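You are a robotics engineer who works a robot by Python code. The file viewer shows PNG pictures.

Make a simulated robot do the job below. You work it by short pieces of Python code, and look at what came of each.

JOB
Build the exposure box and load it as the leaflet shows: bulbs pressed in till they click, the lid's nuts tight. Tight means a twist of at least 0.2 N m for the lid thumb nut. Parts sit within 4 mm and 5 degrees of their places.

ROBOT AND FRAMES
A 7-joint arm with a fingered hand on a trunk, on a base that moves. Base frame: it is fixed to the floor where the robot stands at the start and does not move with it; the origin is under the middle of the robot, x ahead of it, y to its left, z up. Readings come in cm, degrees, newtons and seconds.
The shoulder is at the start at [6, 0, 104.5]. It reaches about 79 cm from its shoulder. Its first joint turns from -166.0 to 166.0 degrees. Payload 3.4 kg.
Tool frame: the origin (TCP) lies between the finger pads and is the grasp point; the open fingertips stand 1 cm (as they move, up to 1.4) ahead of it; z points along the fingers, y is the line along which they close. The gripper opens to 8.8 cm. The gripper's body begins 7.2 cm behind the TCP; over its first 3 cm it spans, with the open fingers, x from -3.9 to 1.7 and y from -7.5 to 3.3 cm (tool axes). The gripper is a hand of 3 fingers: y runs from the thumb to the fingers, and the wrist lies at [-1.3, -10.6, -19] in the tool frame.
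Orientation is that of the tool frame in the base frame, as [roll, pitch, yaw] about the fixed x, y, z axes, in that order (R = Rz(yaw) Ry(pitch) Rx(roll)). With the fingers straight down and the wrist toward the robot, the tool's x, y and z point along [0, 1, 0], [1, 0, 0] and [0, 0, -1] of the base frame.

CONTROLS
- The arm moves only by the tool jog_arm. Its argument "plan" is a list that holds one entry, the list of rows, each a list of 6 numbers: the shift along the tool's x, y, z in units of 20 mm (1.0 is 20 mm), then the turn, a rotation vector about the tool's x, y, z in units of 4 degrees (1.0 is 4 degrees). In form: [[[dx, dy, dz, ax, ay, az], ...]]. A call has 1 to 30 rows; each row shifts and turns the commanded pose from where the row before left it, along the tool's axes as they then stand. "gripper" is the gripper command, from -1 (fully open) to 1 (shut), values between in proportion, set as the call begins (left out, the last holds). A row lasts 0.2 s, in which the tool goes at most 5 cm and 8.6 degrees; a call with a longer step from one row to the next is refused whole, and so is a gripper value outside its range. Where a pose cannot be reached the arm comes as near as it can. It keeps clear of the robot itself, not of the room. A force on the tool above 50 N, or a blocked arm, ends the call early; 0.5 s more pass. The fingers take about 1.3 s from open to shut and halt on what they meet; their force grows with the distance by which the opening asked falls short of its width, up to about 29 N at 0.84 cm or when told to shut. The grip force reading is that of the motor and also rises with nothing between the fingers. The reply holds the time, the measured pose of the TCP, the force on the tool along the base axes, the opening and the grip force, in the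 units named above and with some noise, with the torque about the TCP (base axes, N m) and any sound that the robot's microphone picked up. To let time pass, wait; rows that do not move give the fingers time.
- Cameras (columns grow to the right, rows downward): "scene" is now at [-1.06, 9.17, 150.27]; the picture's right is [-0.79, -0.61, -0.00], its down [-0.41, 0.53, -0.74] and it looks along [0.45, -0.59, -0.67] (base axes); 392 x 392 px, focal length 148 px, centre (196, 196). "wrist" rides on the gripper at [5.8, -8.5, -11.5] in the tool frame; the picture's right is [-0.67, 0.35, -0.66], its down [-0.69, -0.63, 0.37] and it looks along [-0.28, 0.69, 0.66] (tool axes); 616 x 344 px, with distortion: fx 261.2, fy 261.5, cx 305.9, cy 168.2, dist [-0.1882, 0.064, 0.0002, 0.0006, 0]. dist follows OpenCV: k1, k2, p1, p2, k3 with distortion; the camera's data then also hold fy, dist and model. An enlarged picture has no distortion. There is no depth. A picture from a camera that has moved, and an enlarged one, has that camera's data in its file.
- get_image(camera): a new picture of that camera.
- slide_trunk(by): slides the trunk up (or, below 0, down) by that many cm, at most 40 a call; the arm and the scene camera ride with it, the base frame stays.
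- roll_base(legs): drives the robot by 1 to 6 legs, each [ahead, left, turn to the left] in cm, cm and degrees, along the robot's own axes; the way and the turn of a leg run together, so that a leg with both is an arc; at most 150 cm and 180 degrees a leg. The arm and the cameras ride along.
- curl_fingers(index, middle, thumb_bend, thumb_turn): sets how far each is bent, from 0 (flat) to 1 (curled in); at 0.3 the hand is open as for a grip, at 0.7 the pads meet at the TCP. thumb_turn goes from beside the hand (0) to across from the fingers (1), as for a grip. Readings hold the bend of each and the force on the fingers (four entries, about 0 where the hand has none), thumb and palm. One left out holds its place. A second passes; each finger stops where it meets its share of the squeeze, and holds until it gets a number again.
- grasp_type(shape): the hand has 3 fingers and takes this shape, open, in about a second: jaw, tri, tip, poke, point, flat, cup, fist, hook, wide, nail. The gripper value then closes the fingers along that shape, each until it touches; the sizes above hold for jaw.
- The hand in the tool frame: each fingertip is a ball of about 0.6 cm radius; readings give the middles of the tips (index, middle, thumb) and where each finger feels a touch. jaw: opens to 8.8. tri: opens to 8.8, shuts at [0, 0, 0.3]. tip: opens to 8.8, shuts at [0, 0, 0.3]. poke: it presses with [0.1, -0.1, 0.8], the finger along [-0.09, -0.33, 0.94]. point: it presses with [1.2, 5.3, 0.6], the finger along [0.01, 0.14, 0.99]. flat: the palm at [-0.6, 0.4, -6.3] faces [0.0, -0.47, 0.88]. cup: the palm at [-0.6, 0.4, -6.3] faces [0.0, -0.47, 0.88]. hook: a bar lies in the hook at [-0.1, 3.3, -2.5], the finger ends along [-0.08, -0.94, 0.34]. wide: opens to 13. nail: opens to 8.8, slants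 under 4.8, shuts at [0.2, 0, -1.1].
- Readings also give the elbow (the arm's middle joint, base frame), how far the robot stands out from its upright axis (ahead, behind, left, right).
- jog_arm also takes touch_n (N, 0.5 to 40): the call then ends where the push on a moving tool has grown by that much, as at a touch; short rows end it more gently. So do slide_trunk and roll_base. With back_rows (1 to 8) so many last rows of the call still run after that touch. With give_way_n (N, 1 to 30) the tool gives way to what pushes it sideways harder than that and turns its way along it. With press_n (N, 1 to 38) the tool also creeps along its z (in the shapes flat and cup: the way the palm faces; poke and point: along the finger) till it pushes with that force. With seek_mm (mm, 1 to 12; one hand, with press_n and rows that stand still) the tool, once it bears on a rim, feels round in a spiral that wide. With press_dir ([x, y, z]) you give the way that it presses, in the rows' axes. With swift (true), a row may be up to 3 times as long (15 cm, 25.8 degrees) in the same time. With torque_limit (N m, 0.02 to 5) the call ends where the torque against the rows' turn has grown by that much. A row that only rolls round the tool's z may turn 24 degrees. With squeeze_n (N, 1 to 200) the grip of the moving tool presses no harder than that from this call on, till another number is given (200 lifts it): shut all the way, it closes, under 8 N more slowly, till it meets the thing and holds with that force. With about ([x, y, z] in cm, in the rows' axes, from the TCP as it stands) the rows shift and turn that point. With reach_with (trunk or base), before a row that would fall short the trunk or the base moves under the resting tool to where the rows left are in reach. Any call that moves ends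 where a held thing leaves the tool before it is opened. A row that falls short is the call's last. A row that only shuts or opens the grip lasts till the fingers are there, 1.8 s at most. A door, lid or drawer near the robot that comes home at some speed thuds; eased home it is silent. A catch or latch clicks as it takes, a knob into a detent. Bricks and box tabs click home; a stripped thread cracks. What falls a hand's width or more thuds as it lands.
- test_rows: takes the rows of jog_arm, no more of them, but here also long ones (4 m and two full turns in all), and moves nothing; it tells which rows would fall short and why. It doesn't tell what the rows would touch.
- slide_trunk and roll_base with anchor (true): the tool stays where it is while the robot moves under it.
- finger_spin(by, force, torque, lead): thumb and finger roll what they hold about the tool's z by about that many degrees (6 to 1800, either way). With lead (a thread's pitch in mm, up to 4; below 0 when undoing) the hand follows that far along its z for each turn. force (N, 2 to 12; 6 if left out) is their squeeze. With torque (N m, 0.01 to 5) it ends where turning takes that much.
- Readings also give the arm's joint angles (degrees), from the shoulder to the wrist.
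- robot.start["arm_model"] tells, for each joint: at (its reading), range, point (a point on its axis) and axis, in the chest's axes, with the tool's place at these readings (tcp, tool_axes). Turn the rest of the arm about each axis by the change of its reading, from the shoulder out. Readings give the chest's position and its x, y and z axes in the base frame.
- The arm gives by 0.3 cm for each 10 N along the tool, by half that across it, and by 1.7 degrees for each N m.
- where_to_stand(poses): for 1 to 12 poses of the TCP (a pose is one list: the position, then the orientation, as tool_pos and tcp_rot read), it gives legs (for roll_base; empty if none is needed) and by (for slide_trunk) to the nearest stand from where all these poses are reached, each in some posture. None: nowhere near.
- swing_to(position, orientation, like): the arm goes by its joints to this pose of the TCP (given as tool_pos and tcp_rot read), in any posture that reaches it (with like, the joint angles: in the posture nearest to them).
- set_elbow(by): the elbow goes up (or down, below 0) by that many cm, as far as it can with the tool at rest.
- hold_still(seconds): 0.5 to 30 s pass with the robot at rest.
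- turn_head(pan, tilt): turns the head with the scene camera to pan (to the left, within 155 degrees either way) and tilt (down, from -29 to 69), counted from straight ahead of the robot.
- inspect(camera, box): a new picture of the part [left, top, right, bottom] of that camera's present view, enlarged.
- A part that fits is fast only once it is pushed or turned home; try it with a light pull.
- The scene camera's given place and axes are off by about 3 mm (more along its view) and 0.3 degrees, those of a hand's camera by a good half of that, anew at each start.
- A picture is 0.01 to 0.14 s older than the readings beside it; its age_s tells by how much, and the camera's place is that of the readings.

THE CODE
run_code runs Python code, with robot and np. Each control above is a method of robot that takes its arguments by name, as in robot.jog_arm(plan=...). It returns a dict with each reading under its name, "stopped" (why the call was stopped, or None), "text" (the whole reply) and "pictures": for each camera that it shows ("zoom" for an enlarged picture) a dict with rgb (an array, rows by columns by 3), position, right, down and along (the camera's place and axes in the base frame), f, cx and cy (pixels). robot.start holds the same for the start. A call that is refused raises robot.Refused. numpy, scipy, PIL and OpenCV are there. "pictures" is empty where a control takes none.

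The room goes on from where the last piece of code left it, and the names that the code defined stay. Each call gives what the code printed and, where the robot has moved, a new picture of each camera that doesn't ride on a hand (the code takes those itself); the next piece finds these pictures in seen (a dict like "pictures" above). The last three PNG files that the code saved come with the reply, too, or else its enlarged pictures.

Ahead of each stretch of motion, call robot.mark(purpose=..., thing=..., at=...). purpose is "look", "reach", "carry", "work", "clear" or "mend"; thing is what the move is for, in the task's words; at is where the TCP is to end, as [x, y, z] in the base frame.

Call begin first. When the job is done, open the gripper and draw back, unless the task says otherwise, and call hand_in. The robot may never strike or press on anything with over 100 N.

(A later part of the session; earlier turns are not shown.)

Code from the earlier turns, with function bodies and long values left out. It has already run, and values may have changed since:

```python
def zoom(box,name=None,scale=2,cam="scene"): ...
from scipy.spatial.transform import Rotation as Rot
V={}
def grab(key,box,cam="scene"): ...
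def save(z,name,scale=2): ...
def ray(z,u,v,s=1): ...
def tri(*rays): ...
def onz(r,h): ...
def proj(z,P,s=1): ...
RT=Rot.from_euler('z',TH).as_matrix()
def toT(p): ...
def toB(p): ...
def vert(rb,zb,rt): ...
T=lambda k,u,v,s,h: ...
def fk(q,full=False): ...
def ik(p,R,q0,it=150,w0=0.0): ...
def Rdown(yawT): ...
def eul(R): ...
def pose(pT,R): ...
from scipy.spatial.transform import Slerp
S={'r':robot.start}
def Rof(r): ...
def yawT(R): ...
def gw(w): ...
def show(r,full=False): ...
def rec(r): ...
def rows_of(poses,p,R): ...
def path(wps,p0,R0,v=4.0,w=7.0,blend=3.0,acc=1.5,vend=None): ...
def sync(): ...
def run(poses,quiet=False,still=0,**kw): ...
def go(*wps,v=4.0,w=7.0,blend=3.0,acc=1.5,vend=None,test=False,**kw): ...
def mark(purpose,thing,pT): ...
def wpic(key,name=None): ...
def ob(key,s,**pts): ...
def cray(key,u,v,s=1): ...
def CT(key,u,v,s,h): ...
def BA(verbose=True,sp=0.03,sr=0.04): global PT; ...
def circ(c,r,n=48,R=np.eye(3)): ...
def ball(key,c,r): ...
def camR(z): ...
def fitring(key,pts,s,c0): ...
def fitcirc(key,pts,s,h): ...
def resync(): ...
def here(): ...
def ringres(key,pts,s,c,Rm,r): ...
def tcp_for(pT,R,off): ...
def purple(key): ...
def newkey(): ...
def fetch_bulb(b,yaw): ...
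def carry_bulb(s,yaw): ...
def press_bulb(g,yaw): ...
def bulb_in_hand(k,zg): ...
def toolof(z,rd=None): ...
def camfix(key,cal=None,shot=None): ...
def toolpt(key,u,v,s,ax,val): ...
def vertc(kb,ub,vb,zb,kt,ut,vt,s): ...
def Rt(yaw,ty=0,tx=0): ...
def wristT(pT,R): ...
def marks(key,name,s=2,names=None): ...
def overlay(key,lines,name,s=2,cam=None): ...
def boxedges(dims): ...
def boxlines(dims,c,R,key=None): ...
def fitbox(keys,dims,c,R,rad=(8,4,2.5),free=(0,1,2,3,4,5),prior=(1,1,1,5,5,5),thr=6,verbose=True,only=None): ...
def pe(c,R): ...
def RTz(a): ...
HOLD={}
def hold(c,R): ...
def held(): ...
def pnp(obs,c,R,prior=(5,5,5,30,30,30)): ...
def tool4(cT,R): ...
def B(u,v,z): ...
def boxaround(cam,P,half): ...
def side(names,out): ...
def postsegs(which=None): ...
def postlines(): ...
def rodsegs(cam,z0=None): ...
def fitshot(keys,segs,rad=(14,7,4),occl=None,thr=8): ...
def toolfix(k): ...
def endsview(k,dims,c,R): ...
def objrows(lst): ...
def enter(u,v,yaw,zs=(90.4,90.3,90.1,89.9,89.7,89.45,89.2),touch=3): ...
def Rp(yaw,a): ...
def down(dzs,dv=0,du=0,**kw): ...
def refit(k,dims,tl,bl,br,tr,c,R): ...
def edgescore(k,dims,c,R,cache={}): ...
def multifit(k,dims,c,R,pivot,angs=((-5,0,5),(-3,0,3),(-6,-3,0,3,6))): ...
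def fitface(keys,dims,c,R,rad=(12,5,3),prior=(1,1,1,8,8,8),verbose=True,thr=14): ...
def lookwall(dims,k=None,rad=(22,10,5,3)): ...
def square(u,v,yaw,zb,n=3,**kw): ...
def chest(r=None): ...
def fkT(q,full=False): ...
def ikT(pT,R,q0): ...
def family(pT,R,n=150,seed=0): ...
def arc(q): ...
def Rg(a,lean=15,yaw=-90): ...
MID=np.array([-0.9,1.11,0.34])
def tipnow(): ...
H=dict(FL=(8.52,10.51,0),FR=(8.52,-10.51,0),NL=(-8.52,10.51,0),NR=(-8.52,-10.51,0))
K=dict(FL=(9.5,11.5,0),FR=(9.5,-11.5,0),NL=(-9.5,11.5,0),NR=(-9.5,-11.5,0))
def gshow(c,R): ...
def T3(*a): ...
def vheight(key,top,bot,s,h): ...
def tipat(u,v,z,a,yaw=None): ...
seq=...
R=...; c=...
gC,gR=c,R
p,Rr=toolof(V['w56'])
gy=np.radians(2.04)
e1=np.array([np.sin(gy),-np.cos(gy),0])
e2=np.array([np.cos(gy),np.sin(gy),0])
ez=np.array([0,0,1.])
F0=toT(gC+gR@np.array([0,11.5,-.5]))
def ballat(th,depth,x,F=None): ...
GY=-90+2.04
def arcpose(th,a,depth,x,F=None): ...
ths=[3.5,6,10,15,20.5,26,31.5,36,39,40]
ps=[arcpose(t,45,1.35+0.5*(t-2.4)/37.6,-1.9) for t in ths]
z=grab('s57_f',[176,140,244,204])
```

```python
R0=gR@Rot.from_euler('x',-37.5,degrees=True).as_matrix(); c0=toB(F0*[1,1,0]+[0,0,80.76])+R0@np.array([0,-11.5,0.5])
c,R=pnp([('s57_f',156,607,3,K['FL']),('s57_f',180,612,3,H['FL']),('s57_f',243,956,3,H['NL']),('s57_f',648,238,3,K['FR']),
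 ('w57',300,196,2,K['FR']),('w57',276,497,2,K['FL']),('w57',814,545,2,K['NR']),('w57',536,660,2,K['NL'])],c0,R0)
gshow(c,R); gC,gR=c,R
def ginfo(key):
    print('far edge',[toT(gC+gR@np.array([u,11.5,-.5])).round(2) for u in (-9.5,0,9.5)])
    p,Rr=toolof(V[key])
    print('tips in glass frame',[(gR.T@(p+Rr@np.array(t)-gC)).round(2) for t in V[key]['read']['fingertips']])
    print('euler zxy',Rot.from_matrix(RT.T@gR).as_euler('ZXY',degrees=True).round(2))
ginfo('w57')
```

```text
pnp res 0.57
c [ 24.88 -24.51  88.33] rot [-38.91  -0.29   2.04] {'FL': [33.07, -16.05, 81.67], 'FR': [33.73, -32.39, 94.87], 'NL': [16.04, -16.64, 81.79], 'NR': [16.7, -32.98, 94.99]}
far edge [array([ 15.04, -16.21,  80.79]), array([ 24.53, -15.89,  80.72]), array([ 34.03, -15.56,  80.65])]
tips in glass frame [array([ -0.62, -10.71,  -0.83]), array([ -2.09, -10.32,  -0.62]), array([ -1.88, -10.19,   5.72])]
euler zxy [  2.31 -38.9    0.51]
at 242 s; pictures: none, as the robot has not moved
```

```python
gy=np.radians(2.1); e1=np.array([np.sin(gy),-np.cos(gy),0]); e2=np.array([np.cos(gy),np.sin(gy),0]); GY=-90+2.1
F1=np.array([24.53,-15.9,80.76])
b=toT(S['p']+S['R']@MID)-F1; r=np.sqrt((b@e1)**2+b[2]**2-0.52**2); th0=np.degrees(np.arctan2(b[2],b@e1)+np.arctan(0.52/r)); print(23-r,th0,b@e2)
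d0=23-r; x0=b@e2
seq=[(th0+1.5,45.5,0.02),(46,47,0.05),(51.5,49.5,0.08),(57,52.5,0.12),(62,55.5,0.2),(66,58,0.35),(69,60,0.6),(70,61,1.0)]
ps=[arcpose(t,a,d0+d,x0,F1) for t,a,d in seq]
mark('work','glass',toT(ps[-1][0]))
run(ps,still=2)
print(tipnow(),S['r']['finger forces'])
wpic('w58','b.png')
z=grab('s58_f',[166,132,238,204]); save(z,'c.png',3)
```

```text
1.4237414024656943 39.08358454205703 -2.1022190145158643
t244.5 T [ 23.48 -22.79 100.97] yaw -88.0 z [0.243, 0.476, -0.845] F [-0.75 -0.78 -0.6 ] M [-0.01  0.    0.02] w 5.48 gf 0.2 stop: None | mean force: [-0.59, -0.43, 0.02] / touch: [-, [-0.89, 0.26, 0.37], -] / joints allow a turn about the tool's z of: [10.0, -180.0]
[array([ 24.07, -23.71, 100.28]), array([ 22.66, -23.25, 100.09]), array([ 22.69, -17.92, 103.68])] [0.1, 0.4, 0.1, 0.1, 0.0, 0.0]
at 245 s; pictures: scene, b.png, c.png
```

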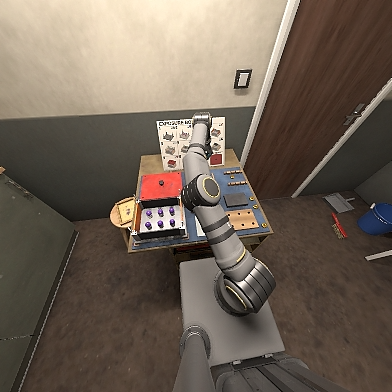

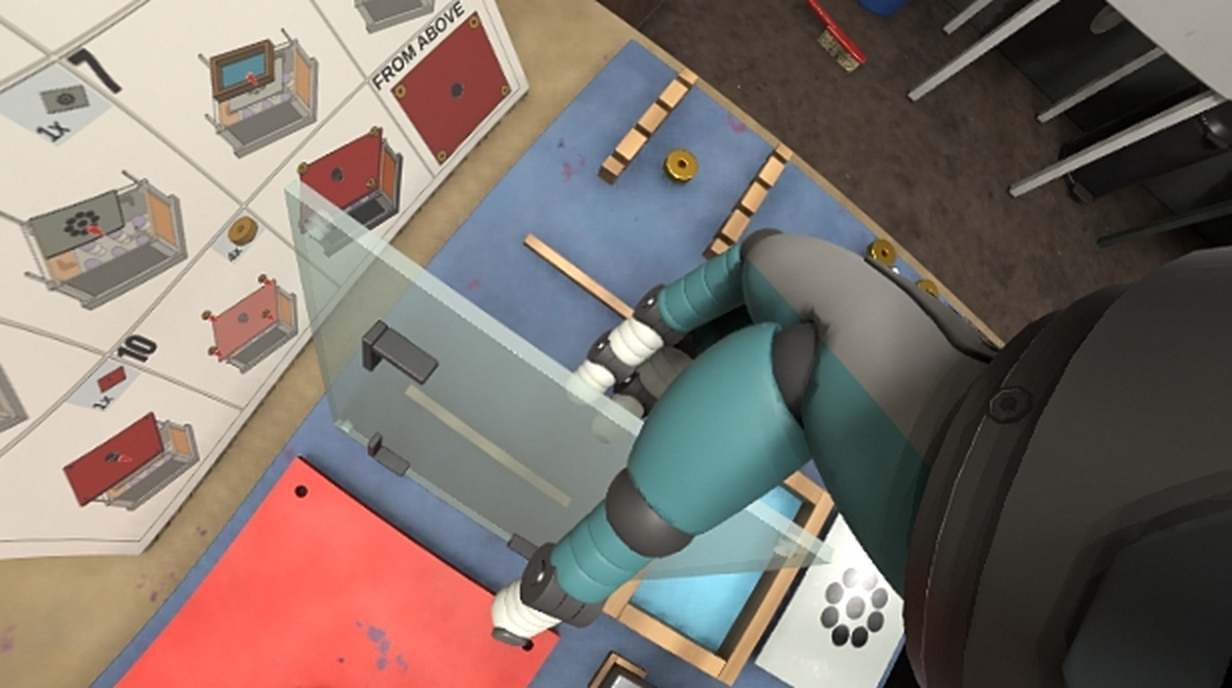

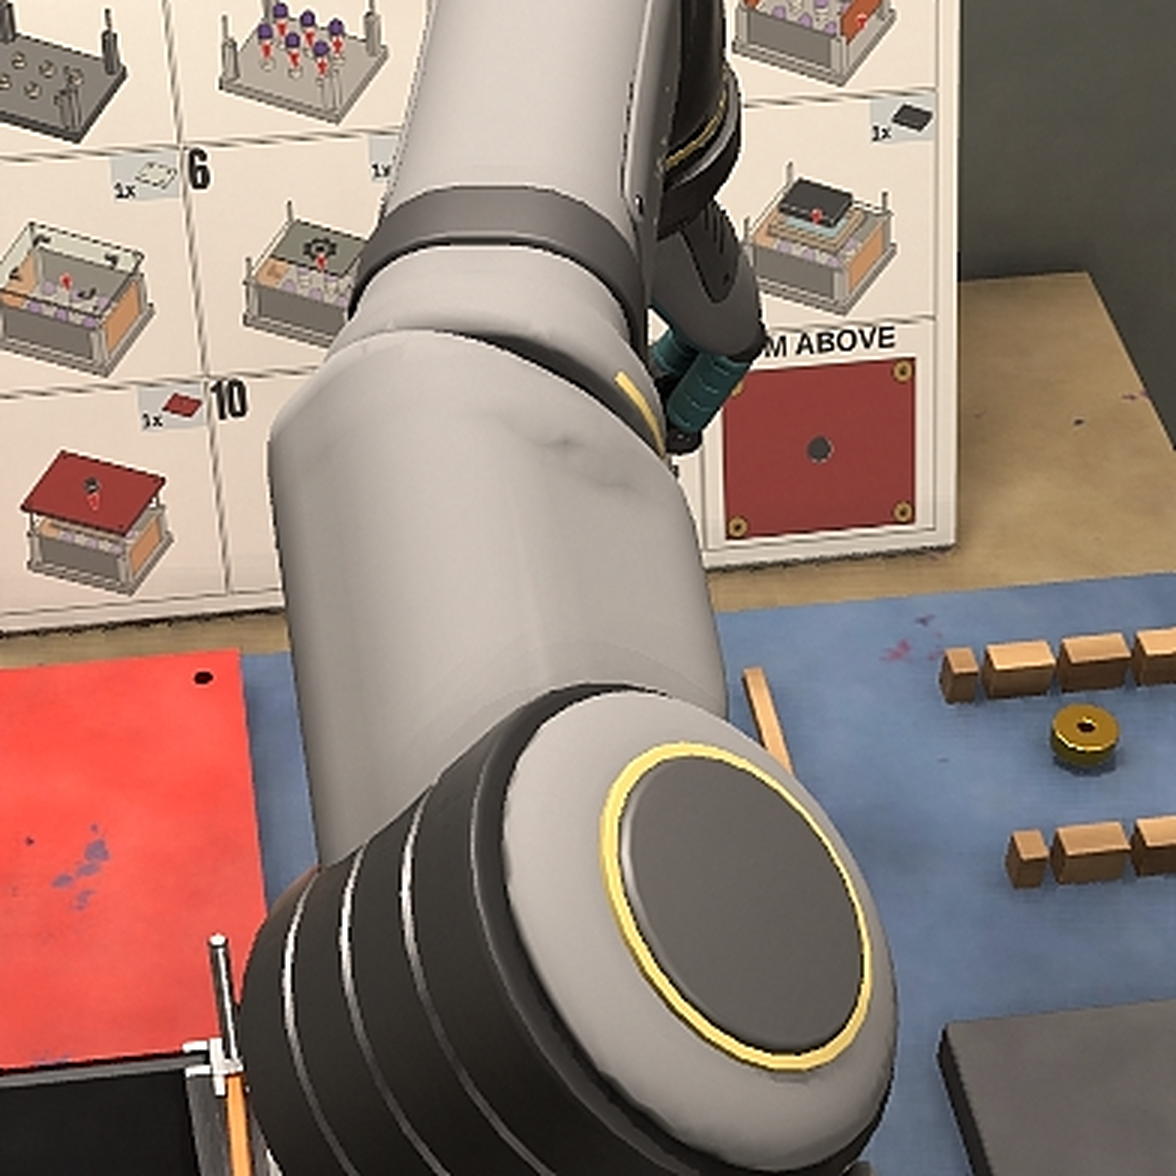

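```python
def Kb(n): return np.array(K[n])+[0,0,-.5]
R0=gR@Rot.from_euler('x',-31,degrees=True).as_matrix(); c0=toB(F1)+R0@np.array([0,-11.5,0.5])
c,R=pnp([('w58',285,188,2,K['FR']),('w58',298,177,2,Kb('FR')),('w58',333,427,2,K['FL']),('w58',830,563,2,K['NR']),('w58',833,548,2,Kb('NR')),('w58',362,335,2,(6.02,-8.04,0.88)),('w58',382,319,2,(6.02,-8.04,0))],c0,R0)
gshow(c,R); gC,gR=c,R; ginfo('w58')
def glines(c,R):
    L=[]
    for z in (0,-.5): L.append([c+R@np.array([a*9.5,b*11.5,z]) for a,b in [(1,1),(1,.5),(1,0),(1,-.5),(1,-1),(.5,-1),(0,-1),(-.5,-1),(-1,-1),(-1,-.5),(-1,0),(-1,.5),(-1,1),(-.5,1),(0,1),(.5,1),(1,1)]])
    for a in (1,-1):
        for b in (1,-1):
            L.append([c+R@np.array([a*x,b*y,0.88]) for x,y in [(6.02,8.04),(3.62,8.04),(3.62,7.64),(5.62,7.64),(5.62,5.64),(6.02,5.64),(6.02,8.04)]])
            L.append([c+R@np.array([a*8.52+.375*np.cos(t),b*10.51+.375*np.sin(t),0]) for t in np.linspace(0,6.283,17)])
    return [np.array(l) for l in L]
overlay('w58',glines(c,R),'a.png',2)
z=grab('w58_f',[240,130,400,260],'wrist'); save(z,'b.png',2)
```

```text
pnp res 1.19
c [ 24.51 -19.1   91.72] rot [-69.98  -0.56   1.62] {'FL': [32.85, -15.28, 81.78], 'FR': [33.2, -22.47, 101.52], 'NL': [15.82, -15.74, 81.91], 'NR': [16.17, -22.93, 101.65]}
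far edge [array([ 14.84, -15.89,  80.81]), array([ 24.33, -15.64,  80.74]), array([ 33.83, -15.38,  80.67])]
tips in glass frame [array([-0.64, -9.64, -1.38]), array([-2.05, -9.28, -0.99]), array([ -1.89, -10.82,   5.25])]
euler zxy [  2.75 -69.97   1.28]
at 245 s; pictures: a.png, b.png
```

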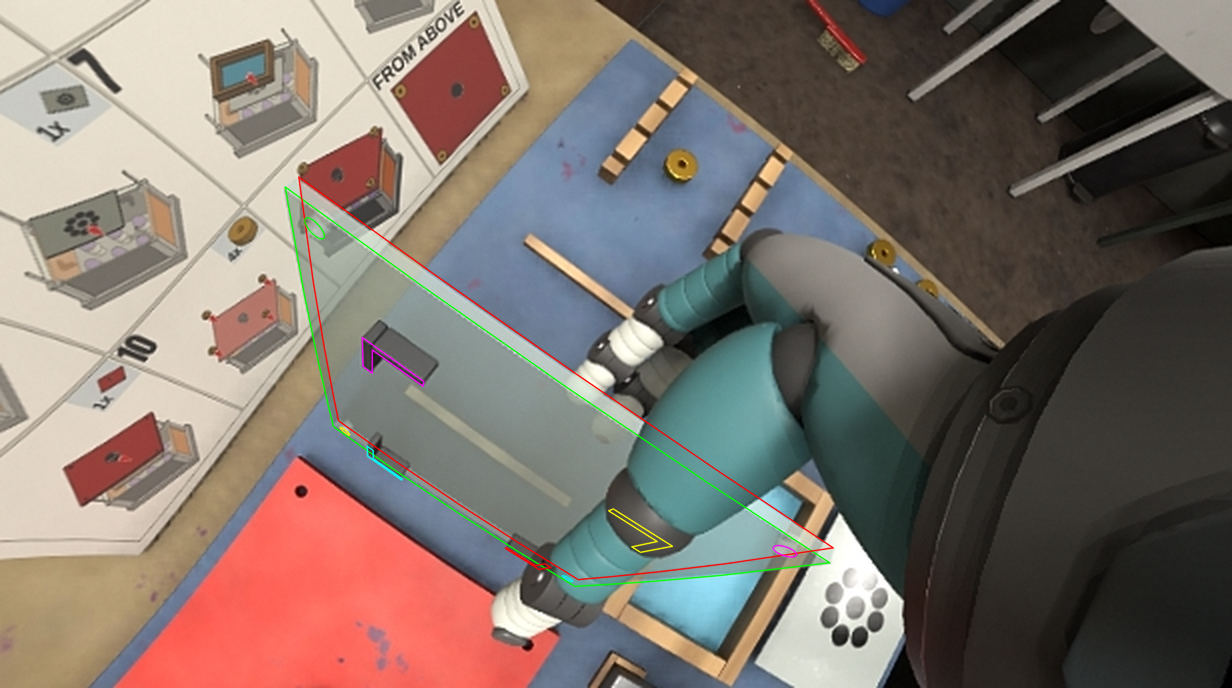

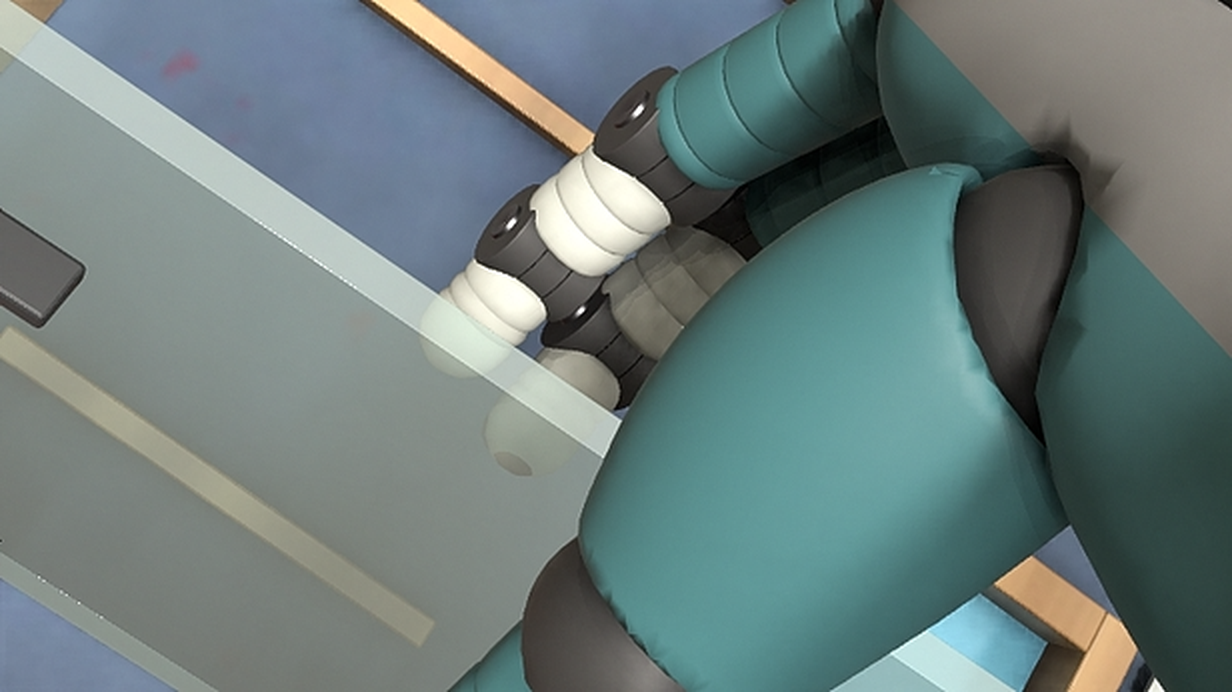

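```python
mark('reach','glass',toT(arcpose(73,63,6.0,x0+0.35,F1)[0]))
rec(robot.curl_fingers(index=0.70,middle=0.70,thumb_bend=0.60)); show(S['r']); print(S['r']['fingertips'])
MID=np.array(S['r']['fingertips'][1]); resync()
F1=np.array([24.4,-15.7,80.76])
b=toT(S['p']+S['R']@MID)-F1; r=np.sqrt((b@e1)**2+b[2]**2-0.52**2); th0=np.degrees(np.arctan2(b[2],b@e1)+np.arctan(0.52/r)); d0=23-r; x0=b@e2; print(d0,th0,x0)
seq=[(th0+.3,61.5,d0+.4,.05),(72,62,3.4,.15),(72.5,62.5,4.2,.27),(73,63,4.8,.35),(73,63,5.2,.35)]
run([arcpose(t,a,d,x0+dx,F1) for t,a,d,dx in seq],touch_n=3,still=2)
print(tipnow(),S['r']['finger forces'])
wpic('w59','a.png'); z=grab('w59_f',[240,110,440,260],'wrist'); save(z,'b.png',2)
```

```text
t246.0 T [ 23.49 -22.8  100.98] yaw -88.0 z [0.243, 0.476, -0.845] F [-0.09 -1.25 -0.8 ] M [ 0.02  0.03 -0.01] w 0.96 gf 0.3 stop: None | mean force: [-0.2, -0.41, -0.21] / touch: [-, [-0.8, 0.16, 0.39], -]
[[0.5, 0.7, 0.34], [-0.9, 0.65, 0.35], [-0.01, -1.63, 0.16]]
2.2341007558909567 70.6686641490473 -1.9643808095603277
t248.5 T [ 23.71 -21.04  98.54] yaw -87.9 z [0.236, 0.447, -0.863] F [-0.13 -1.16 -1.  ] M [-0.    0.01  0.  ] w 0.9 gf 0.3 stop: None | mean force: [0.13, -0.34, -0.01] / touch: [-, [-0.91, 0.03, 0.44], -] / joints allow a turn about the tool's z of: [10.0, -60.0]
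[array([ 24.24, -21.48,  98.14]), array([ 22.94, -21.39,  97.74]), array([ 23.68, -19.51,  99.14])] [0.1, 0.4, 0.0, 0.0, 0.1, 0.0]
at 248 s; pictures: scene, a.png, b.png
```

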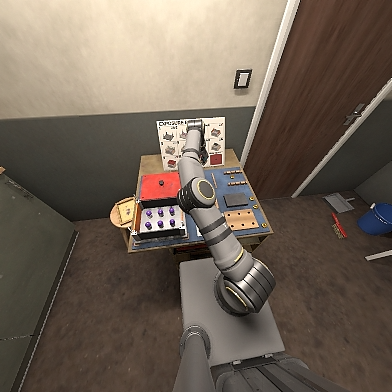

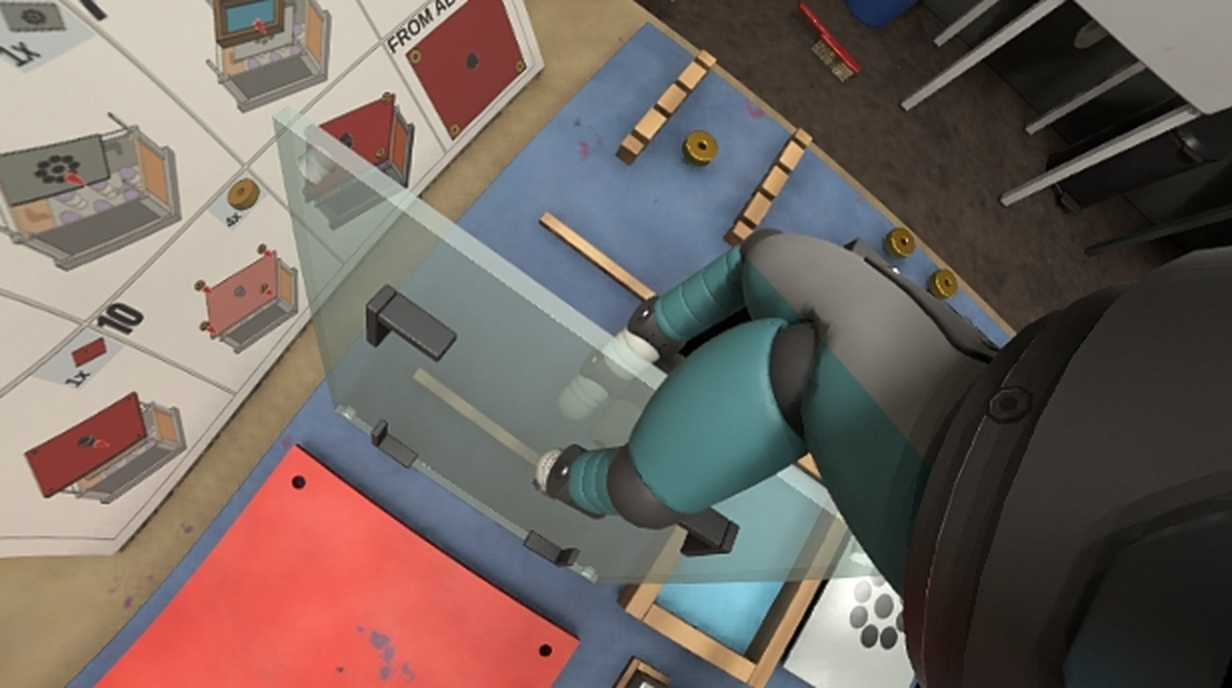

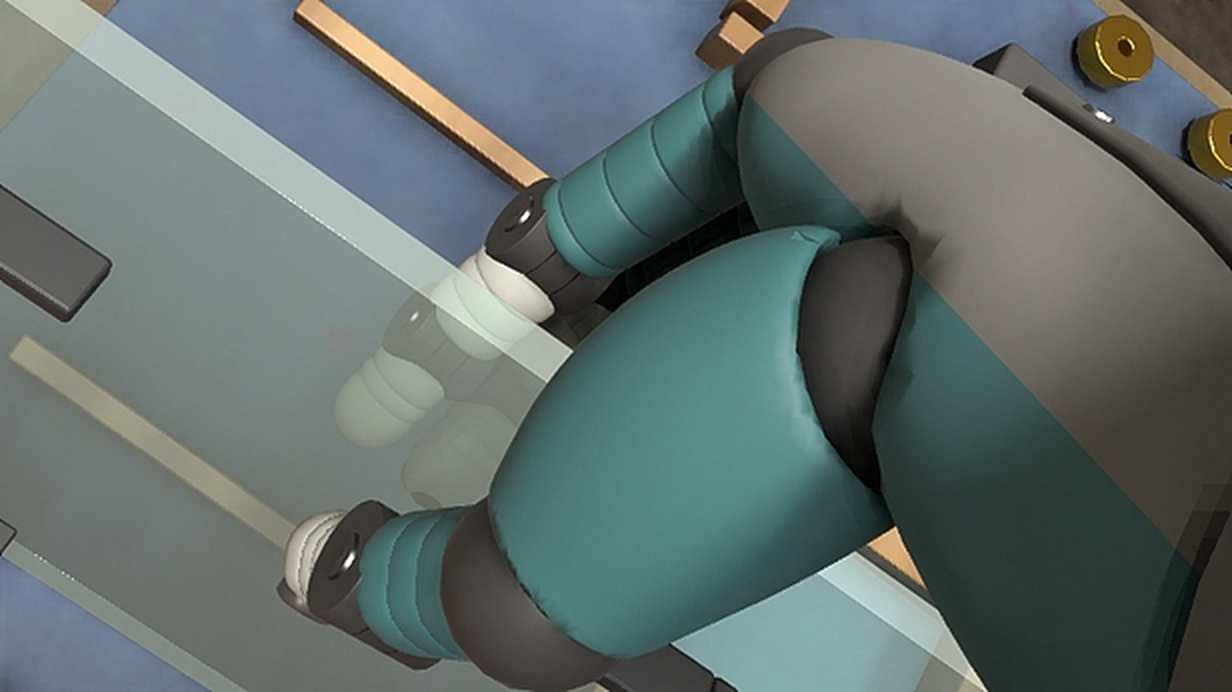

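```python
c,R=pnp([('w59',272,117,2,K['FR']),('w59',288,107,2,Kb('FR')),('w59',335,411,2,K['FL']),('w59',590,581,2,K['NL']),('w59',366,304,2,(6.02,-8.04,0.88)),('w59',387,285,2,(6.02,-8.04,0)),('w59',729,553,2,(-6.02,-8.04,0.88)),('w59',740,529,2,(-6.02,-8.04,0))],gC,gR)
gshow(c,R); gC,gR=c,R; ginfo('w59')
def intool(key,P):
    p,Rr=toolof(V[key]); return Rr.T@(gC+gR@np.array(P)-p)
print([intool('w59',(x,-11.5,0)).round(2) for x in (-3,-2,-1,0,1)])
run([arcpose(73,63,d,x0+0.35,F1) for d in (5.4,5.6,5.8,6.0,6.15,6.3,6.45,6.6)],touch_n=2.5,still=2)
show(S['r'],True)
wpic('w60','a.png'); z=grab('w60_f',[240,110,440,260],'wrist'); save(z,'b.png',2)
```

```text
pnp res 1.31
c [ 24.47 -18.52  92.01] rot [-73.7   -1.21   1.22] {'FL': [32.94, -15.34, 81.95], 'FR': [33.02, -21.23, 102.13], 'NL': [15.91, -15.81, 81.88], 'NR': [15.99, -21.71, 102.06]}
far edge [array([ 14.94, -16.04,  80.79]), array([ 24.43, -15.78,  80.83]), array([ 33.93, -15.51,  80.86])]
tips in glass frame [array([-0.27, -6.74, -1.13]), array([-1.57, -6.32, -1.12]), array([-0.77, -7.14,  1.05])]
euler zxy [  0.82 -73.71  -0.8 ]
[array([-1.08, -1.42, -4.73]), array([-0.11, -1.41, -4.48]), array([ 0.86, -1.41, -4.24]), array([ 1.83, -1.4 , -3.99]), array([ 2.8 , -1.4 , -3.75])]
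t251.1 T [ 23.75 -20.73  97.18] yaw -88.1 z [0.237, 0.445, -0.863] F [ 0.14 -1.03  1.1 ] M [-0.13 -0.04 -0.01] w 0.99 gf 2.0 stop: None | mean force: [-0.76, -0.62, 0.97] / touch: [[0.48, 0.13, 0.45], [-0.92, 0.21, 0.33], [0.68, -1.49, -5.88]] / joints allow a turn about the tool's z of: [20.0, -60.0]
time: 251.1
tool_pos: [69.76, -35.84, 97.18]
tcp_rot: [-152.4, -13.0, -29.2]
contact_force: [-0.3, -1.0, 1.1]
mean force: [-0.76, -0.62, 0.97]
ft_torque: [-0.13, 0.02, -0.01]
grip_width: 0.99
gripper_force: 2.0
shape: fingers
bend: [0.7, 0.69, 0.63, 1.0]
finger forces: [0.5, 2.2, 0.0, 0.0, 1.4, 0.1]
fingertips: [[0.46, 0.59, 0.27], [-0.95, 0.55, 0.44], [0.11, -1.74, 0.36]]
touch: [[0.48, 0.13, 0.45], [-0.92, 0.21, 0.33], [0.68, -1.49, -5.88]]
joint angles: [-36.6, 61.1, -67.8, 55.0, 46.5, 76.2, 84.1]
elbow: [37.89, -16.33, 116.14]
joints allow a turn about the tool's z of: [20.0, -60.0]
trunk travel left (down, up): [-51.9, 7.1]
robot x, y, heading: [9.34, -15.25, -24.4]
stands out: [67.8, 26.8, 27.7, 28.1]
chest position: [9.04, -15.32, 104.56]
chest axes: [[0.9123, -0.4095, 0.0], [0.4095, 0.9123, -0.0006], [0.0002, 0.0006, 1.0]]
head pan, tilt: [-8.0, 52.0]
at 251 s; pictures: scene, a.png, b.png
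```

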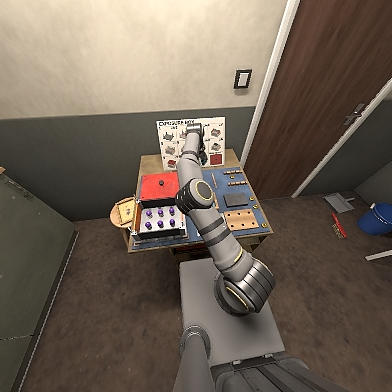

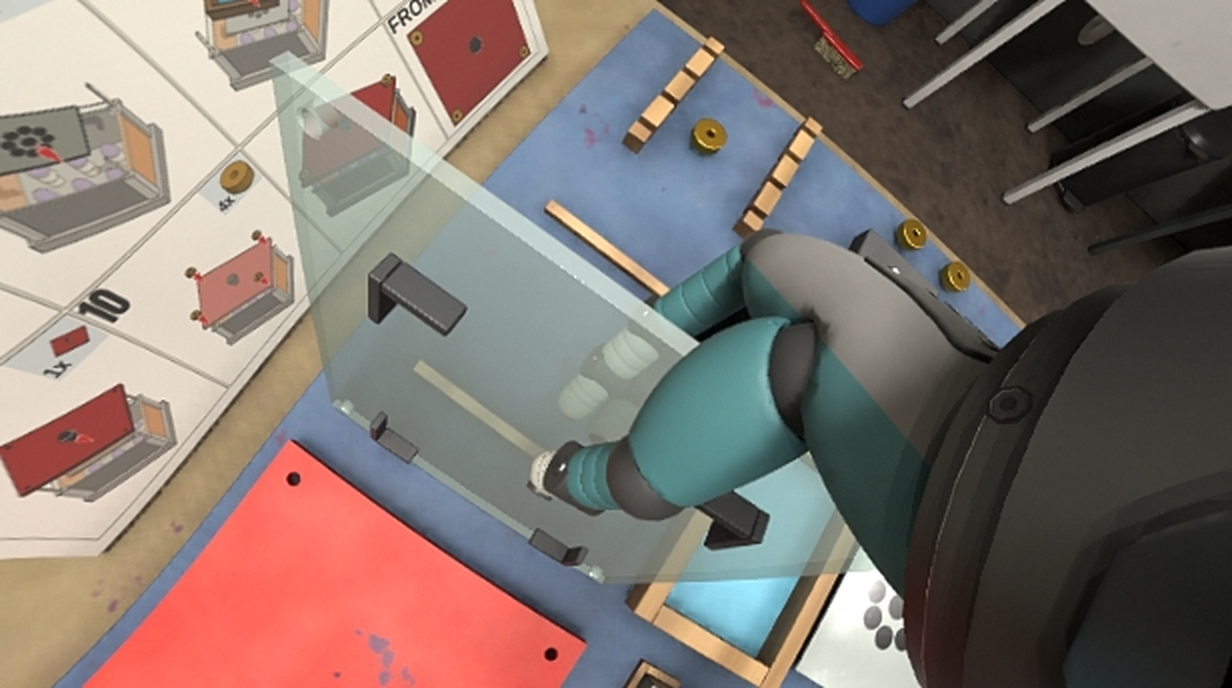

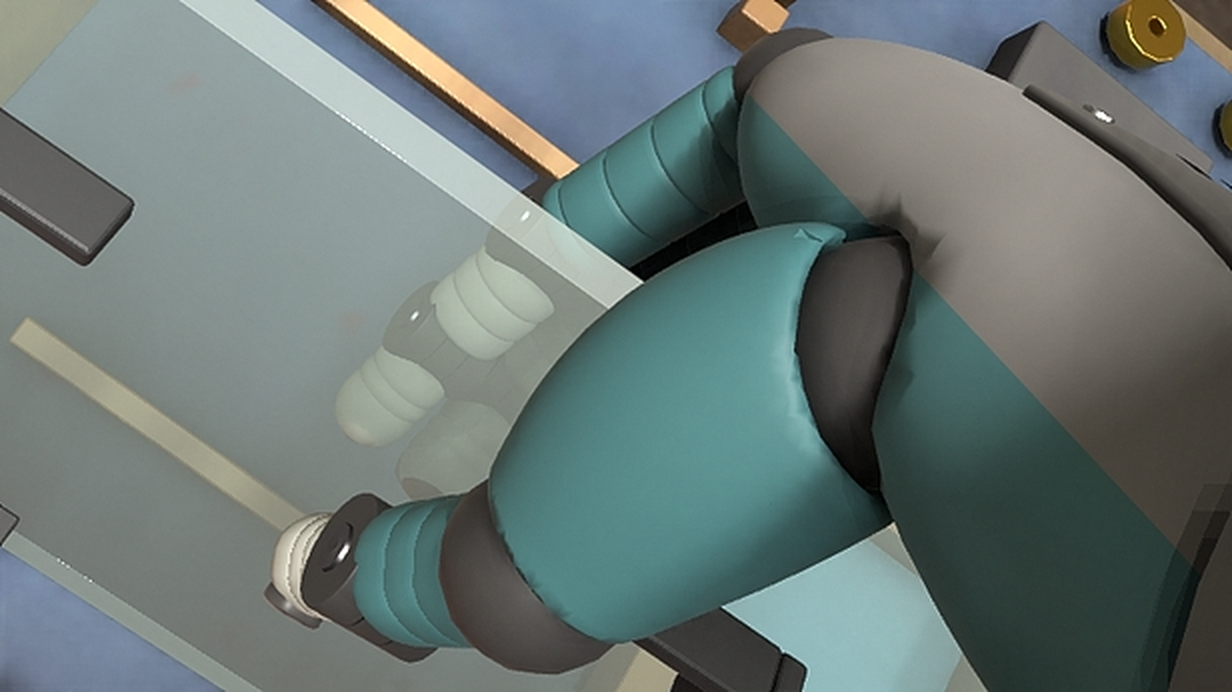

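```python
rec(robot.curl_fingers(index=0.74,middle=0.72,thumb_bend=0.74)); show(S['r'],True)
wpic('w61','a.png'); z=grab('w61_f',[240,110,440,260],'wrist'); save(z,'b.png',2)
```

```text
time: 252.7
tool_pos: [69.67, -35.69, 97.08]
tcp_rot: [-152.4, -13.0, -29.2]
contact_force: [-0.9, 0.5, -0.5]
mean force: [-0.4, -0.22, -0.01]
ft_torque: [-0.07, 0.03, -0.02]
grip_width: 0.0
gripper_force: 7.2
shape: fingers
bend: [0.71, 0.72, 0.7, 1.0]
finger forces: [3.5, 4.7, 0.0, 0.0, 7.1, 0.0]
fingertips: [[0.46, 0.35, 0.12], [-0.84, 0.16, -0.01], [0.21, -1.08, 0.19]]
touch: [[0.63, -0.04, 0.28], [-0.58, -0.22, 0.21], [0.17, -0.6, 0.28]]
joint angles: [-36.8, 61.1, -67.7, 55.3, 46.5, 76.2, 84.1]
elbow: [38.24, -16.25, 116.04]
trunk travel left (down, up): [-51.9, 7.1]
robot x, y, heading: [9.34, -15.25, -24.4]
stands out: [67.8, 26.8, 27.7, 28.1]
chest position: [9.09, -15.32, 104.56]
chest axes: [[0.9123, -0.4095, -0.0003], [0.4095, 0.9123, -0.0009], [0.0006, 0.0007, 1.0]]
head pan, tilt: [-8.0, 52.0]
at 253 s; pictures: scene, a.png, b.png
```

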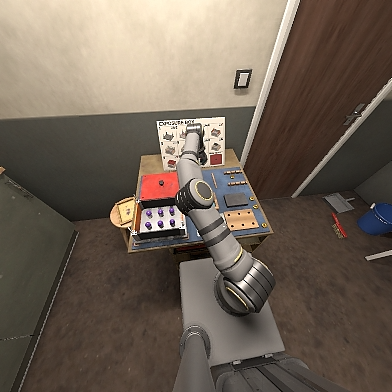

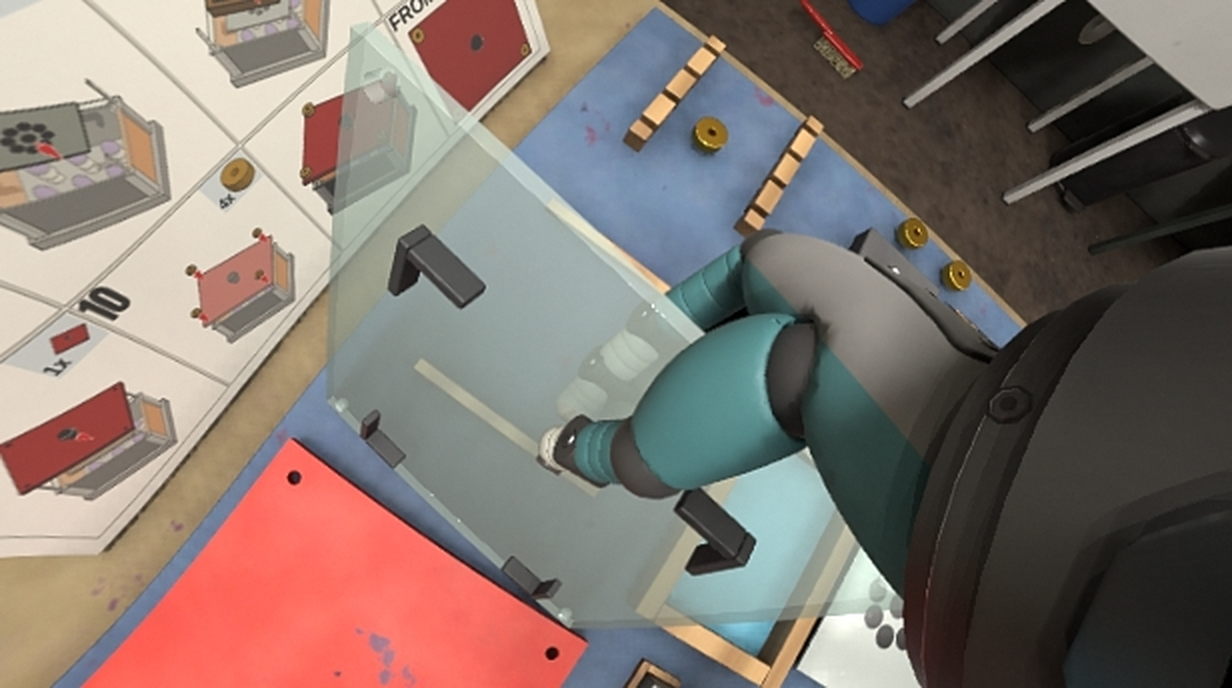

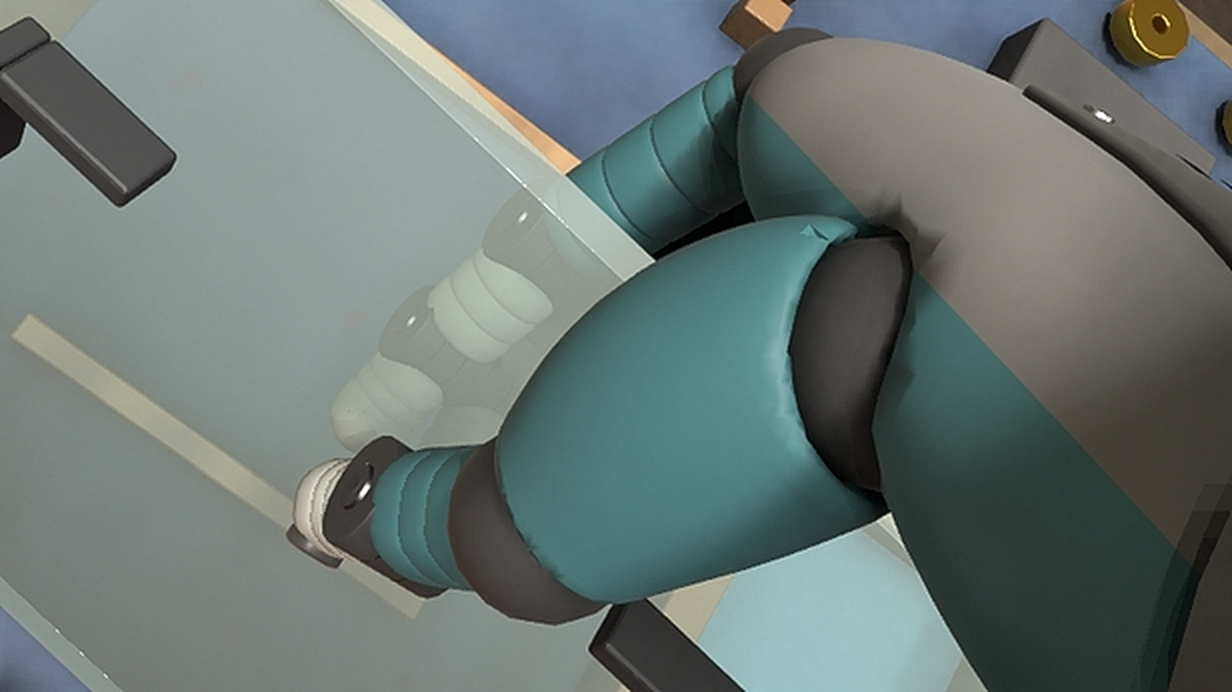

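```python
R0=Rot.from_euler('z',-9,degrees=True).as_matrix()@gR
c,R=pnp([('w61',353,27,2,K['FR']),('w61',368,21,2,Kb('FR')),('w61',328,401,2,K['FL']),('w61',562,627,2,K['NL']),('w61',398,238,2,(6.02,-8.04,0.88)),('w61',422,225,2,(6.02,-8.04,0)),('w61',744,567,2,(-6.02,-8.04,0.88)),('w61',757,541,2,(-6.02,-8.04,0))],gC,R0)
gshow(c,R); gC,gR=c,R; ginfo('w61')
print([intool('w61',(x,-11.5,0)).round(2) for x in (-4,-3,-2,-1,0,1)])
p,Rr=toolof(V['w61']); print('glass axes in tool',(Rr.T@gR).round(3), 'centre',Rr.T@(gC-p))
overlay('w61',glines(c,R),'a.png',2)
```

```text
pnp res 2.24
c [ 24.62 -18.07  92.01] rot [-67.54   6.6   -5.63] {'FL': [33.23, -15.25, 81.96], 'FR': [32.88, -23.22, 101.41], 'NL': [16.36, -12.92, 82.61], 'NR': [16.01, -20.88, 102.06]}
far edge [array([ 15.34, -12.86,  81.55]), array([ 24.74, -14.17,  81.18]), array([ 34.14, -15.47,  80.82])]
tips in glass frame [array([-0.31, -5.68, -0.88]), array([-1.62, -5.53, -0.9 ]), array([-0.78, -5.67,  0.49])]
euler zxy [ -2.49 -67.71   5.83]
[array([-1.67, -1.61, -6.19]), array([-0.71, -1.44, -5.99]), array([ 0.26, -1.27, -5.78]), array([ 1.22, -1.1 , -5.57]), array([ 2.18, -0.93, -5.37]), array([ 3.15, -0.76, -5.16])]
glass axes in tool [[ 0.96 -0.22  0.15]
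 [ 0.17  0.08 -0.98]
 [ 0.21  0.97  0.12]] centre [-0.38 -0.01  5.81]
at 253 s; pictures: a.png
```

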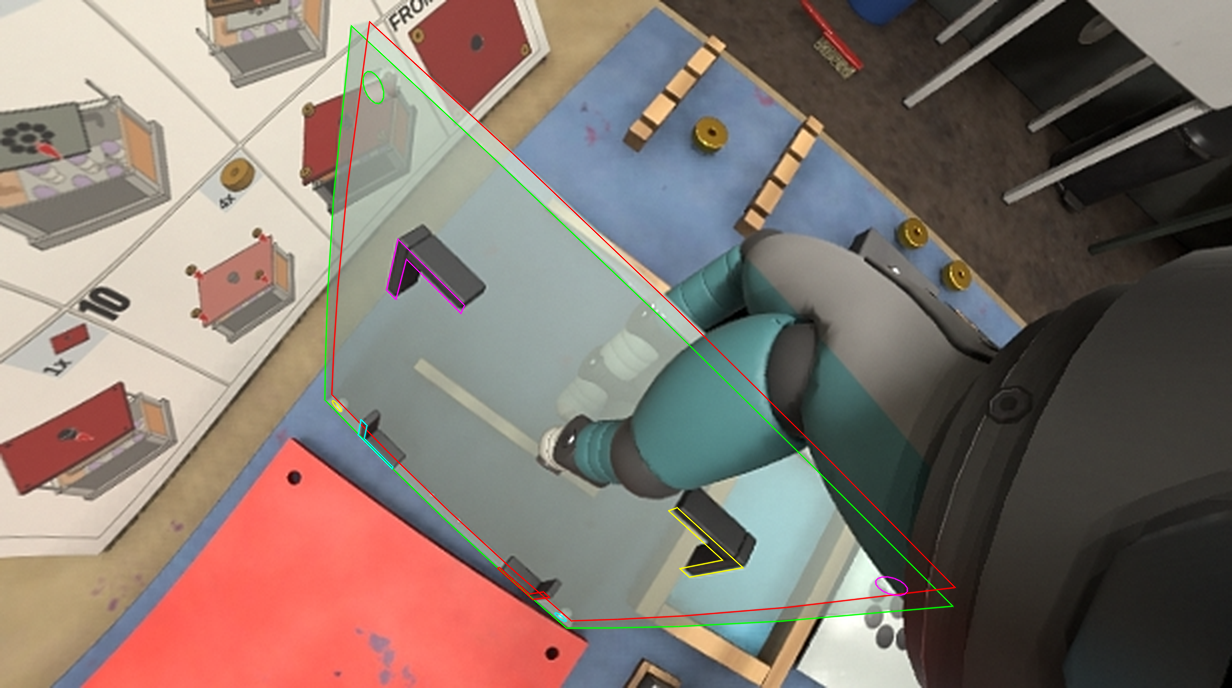

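```python
rec(robot.curl_fingers(index=0.775,middle=0.735,thumb_bend=0.76)); show(S['r'],True)
wpic('w62','a.png'); z=grab('w62_f',[240,110,440,260],'wrist'); save(z,'b.png',2)
```

```text
time: 253.5
tool_pos: [69.66, -35.68, 97.12]
tcp_rot: [-152.3, -13.1, -29.1]
contact_force: [-0.4, 0.5, -0.3]
mean force: [0.15, 0.07, 0.19]
ft_torque: [-0.01, 0.01, 0.01]
grip_width: 0.0
gripper_force: 13.9
shape: fingers
bend: [0.71, 0.72, 0.69, 1.0]
finger forces: [6.5, 7.7, 0.0, 0.1, 13.5, 0.0]
fingertips: [[0.7, 0.48, 0.26], [-1.1, 0.34, -0.11], [0.18, -0.78, 0.32]]
touch: [[0.68, 0.09, 0.14], [-0.82, -0.07, 0.16], [0.21, -0.41, 0.24]]
joint angles: [-36.8, 61.0, -67.7, 55.4, 46.5, 76.1, 84.1]
elbow: [38.24, -16.25, 116.04]
trunk travel left (down, up): [-51.9, 7.1]
robot x, y, heading: [9.34, -15.25, -24.4]
stands out: [67.8, 26.8, 27.7, 28.1]
chest position: [9.08, -15.31, 104.56]
chest axes: [[0.9123, -0.4095, -0.0002], [0.4095, 0.9123, -0.0009], [0.0006, 0.0007, 1.0]]
head pan, tilt: [-8.0, 52.0]
at 254 s; pictures: scene, a.png, b.png
```

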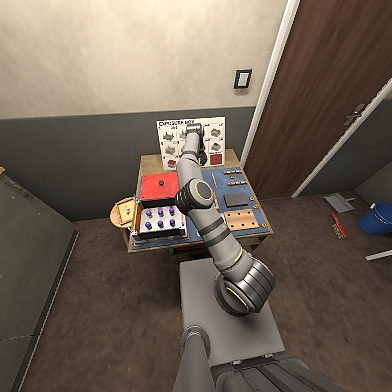

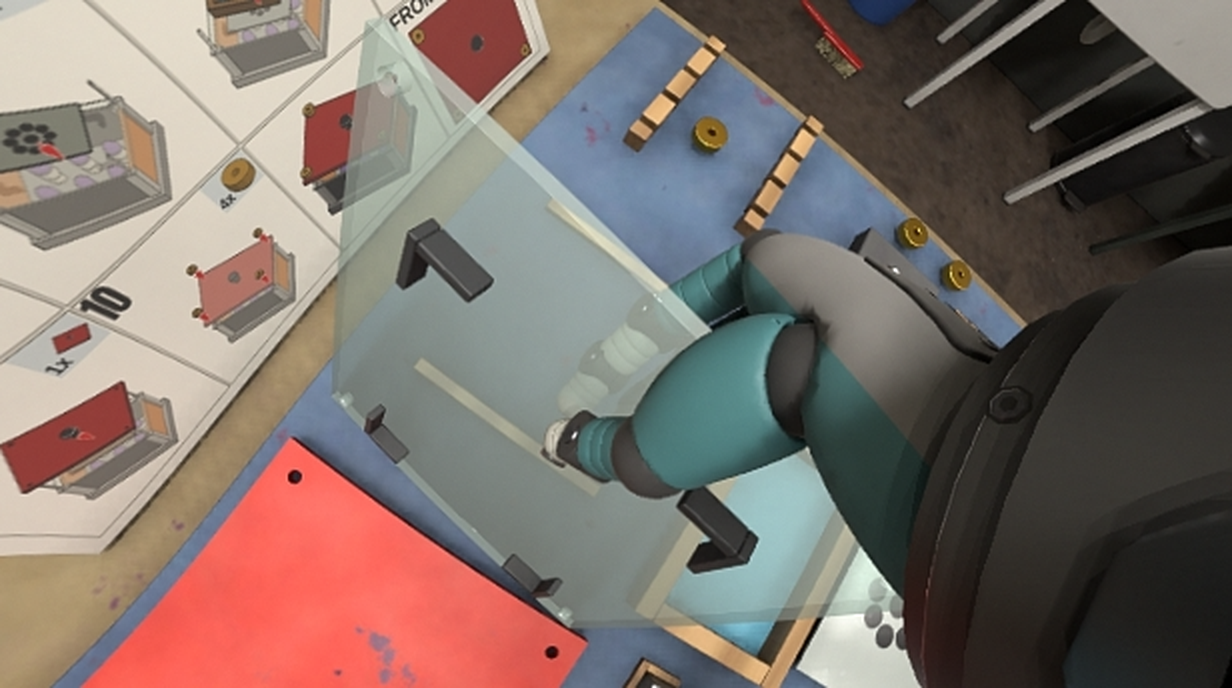

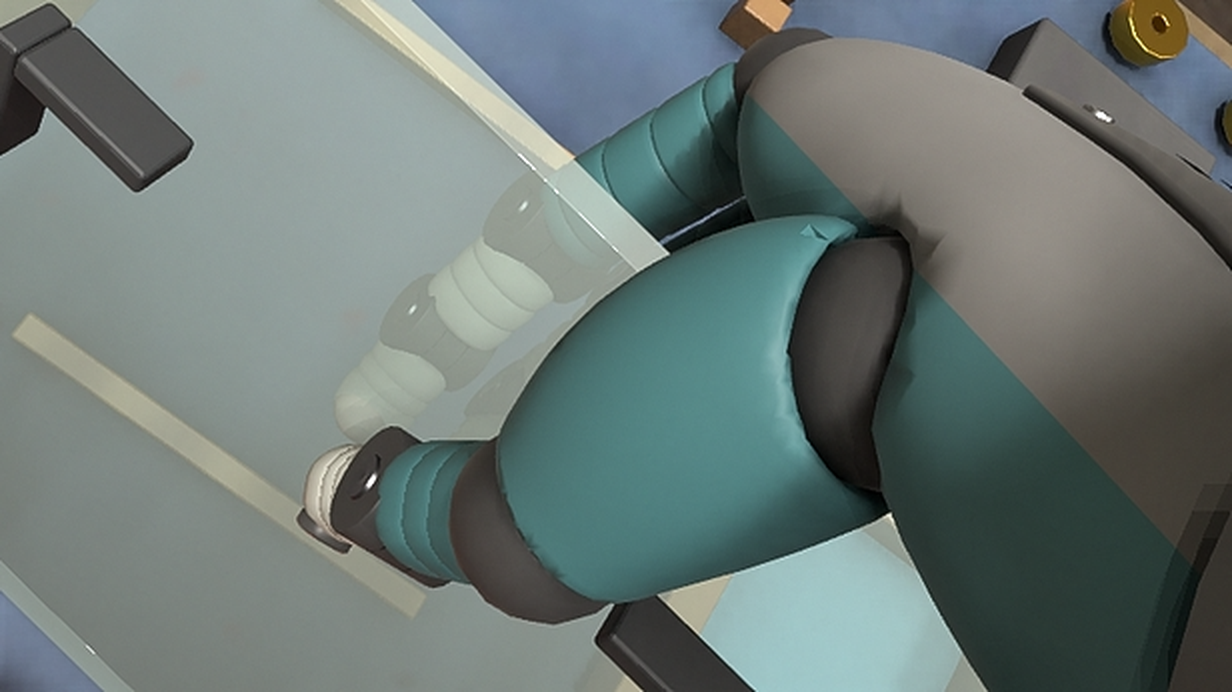

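```python
c,R=pnp([('w62',366,23,2,K['FR']),('w62',381,17,2,Kb('FR')),('w62',333,396,2,K['FL']),('w62',562,627,2,K['NL']),('w62',408,230,2,(6.02,-8.04,0.88)),('w62',432,217,2,(6.02,-8.04,0)),('w62',745,566,2,(-6.02,-8.04,0.88)),('w62',758,540,2,(-6.02,-8.04,0))],gC,gR)
gshow(c,R); gC,gR=c,R
resync(); hold(gC,gR); print(HOLD['c'],HOLD['R'].round(3))
def Gr(pitch=0,roll=0,yaw=0.15): return RT@Rot.from_euler('ZXY',[yaw,pitch,roll],degrees=True).as_matrix()
c0=toT(gC)
q=np.array(S['r']['joint angles'],float); p0,R0=here(),S['R']
for cT,Rr in [(c0+[0,-.3,3],gR),((23.5,-19,96.5),Gr(-38,2,-1)),((20,-17,100.5),Gr(3)),((-0.6,-0.5,100.5),Gr(3)),((-0.6,-0.5,95),Gr(3))]:
    p1,R1=tool4(cT,Rr); sl=Slerp([0,1],Rot.from_matrix([R0,R1]))
    for t in np.linspace(0,1,9)[1:]: q,e=ikT(p0+(p1-p0)*t,sl(t).as_matrix(),q)
    print(p1.round(1),q.round(0),'e %.2f'%e,'wrist',wristT(p1,R1).round(1)); p0,R0=p1,R1
mark('carry','glass',tool4((23.5,-19,96.5),Gr(-38,2,-1))[0])
go(tool4(c0+[0,-.4,3],gR),tool4((23.5,-19,96.5),Gr(-38,2,-1)),v=2.0,w=5,acc=0.7,blend=1.5,still=2)
show(S['r'],True)
wpic('w63','a.png')
```

```text
pnp res 2.25
c [ 24.59 -18.24  92.03] rot [-67.53   7.65  -6.4 ] {'FL': [33.18, -15.6, 81.91], 'FR': [32.82, -23.55, 101.37], 'NL': [16.37, -12.92, 82.69], 'NR': [16.01, -20.87, 102.15]}
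[-0.39  0.17  5.74] [[ 0.96 -0.22  0.17]
 [ 0.19  0.08 -0.98]
 [ 0.2   0.97  0.12]]
[ 23.6 -21.  100.1] [-35.  59. -69.  52.  46.  80.  84.] e 0.00 wrist [ 17.5 -19.9 121. ]
[ 22.6 -23.7  99.6] [-22.  50. -54.  67.  65.  77.  62.] e 0.00 wrist [ 15.5 -33.6 117.7]
[ 19.2 -22.6  99.7] [ -6.  50. -36.  79.  90.  91.  46.] e 0.00 wrist [ 12.1 -42.1 106.6]
[-1.4 -6.1 99.7] [-38.   5. -35. 142.  93.  59.  29.] e 0.00 wrist [ -8.5 -25.6 106.6]
[-1.4 -6.1 94.2] [-36.  19. -33. 142. 104.  67.  16.] e 0.00 wrist [ -8.5 -25.6 101.1]
t256.9 T [ 22.72 -23.87  99.69] yaw -74.4 z [0.223, 0.833, -0.506] F [-0.71 -1.09 -2.3 ] M [-0.08  0.05  0.04] w 0.0 gf 14.4 stop: None | mean force: [0.13, -0.02, -2.59] / touch: [[0.72, 0.16, 0.29], [-0.75, -0.15, 0.34], [0.21, -0.44, 0.2]] / joints allow a turn about the tool's z of: [30.0, -170.0]
time: 256.9
tool_pos: [67.53, -38.27, 99.69]
tcp_rot: [-121.5, -14.3, -30.8]
contact_force: [-1.1, -0.7, -2.3]
mean force: [0.13, -0.02, -2.59]
ft_torque: [-0.05, 0.08, 0.04]
grip_width: 0.0
gripper_force: 14.4
shape: fingers
bend: [0.71, 0.72, 0.69, 1.0]
finger forces: [7.6, 7.7, 0.0, 0.0, 13.4, 0.0]
fingertips: [[0.59, 0.54, 0.2], [-0.92, 0.21, -0.13], [0.31, -0.82, 0.31]]
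touch: [[0.72, 0.16, 0.29], [-0.75, -0.15, 0.34], [0.21, -0.44, 0.2]]
joint angles: [-22.1, 50.4, -55.2, 66.0, 65.4, 77.8, 62.1]
elbow: [35.53, -21.55, 119.77]
joints allow a turn about the tool's z of: [30.0, -170.0]
trunk travel left (down, up): [-51.9, 7.1]
robot x, y, heading: [9.34, -15.25, -24.4]
stands out: [65.5, 26.8, 27.7, 28.1]
chest position: [9.07, -15.34, 104.53]
chest axes: [[0.9123, -0.4095, -0.0003], [0.4095, 0.9123, -0.0006], [0.0005, 0.0004, 1.0]]
head pan, tilt: [-8.0, 52.0]
at 257 s; pictures: scene, a.png
```

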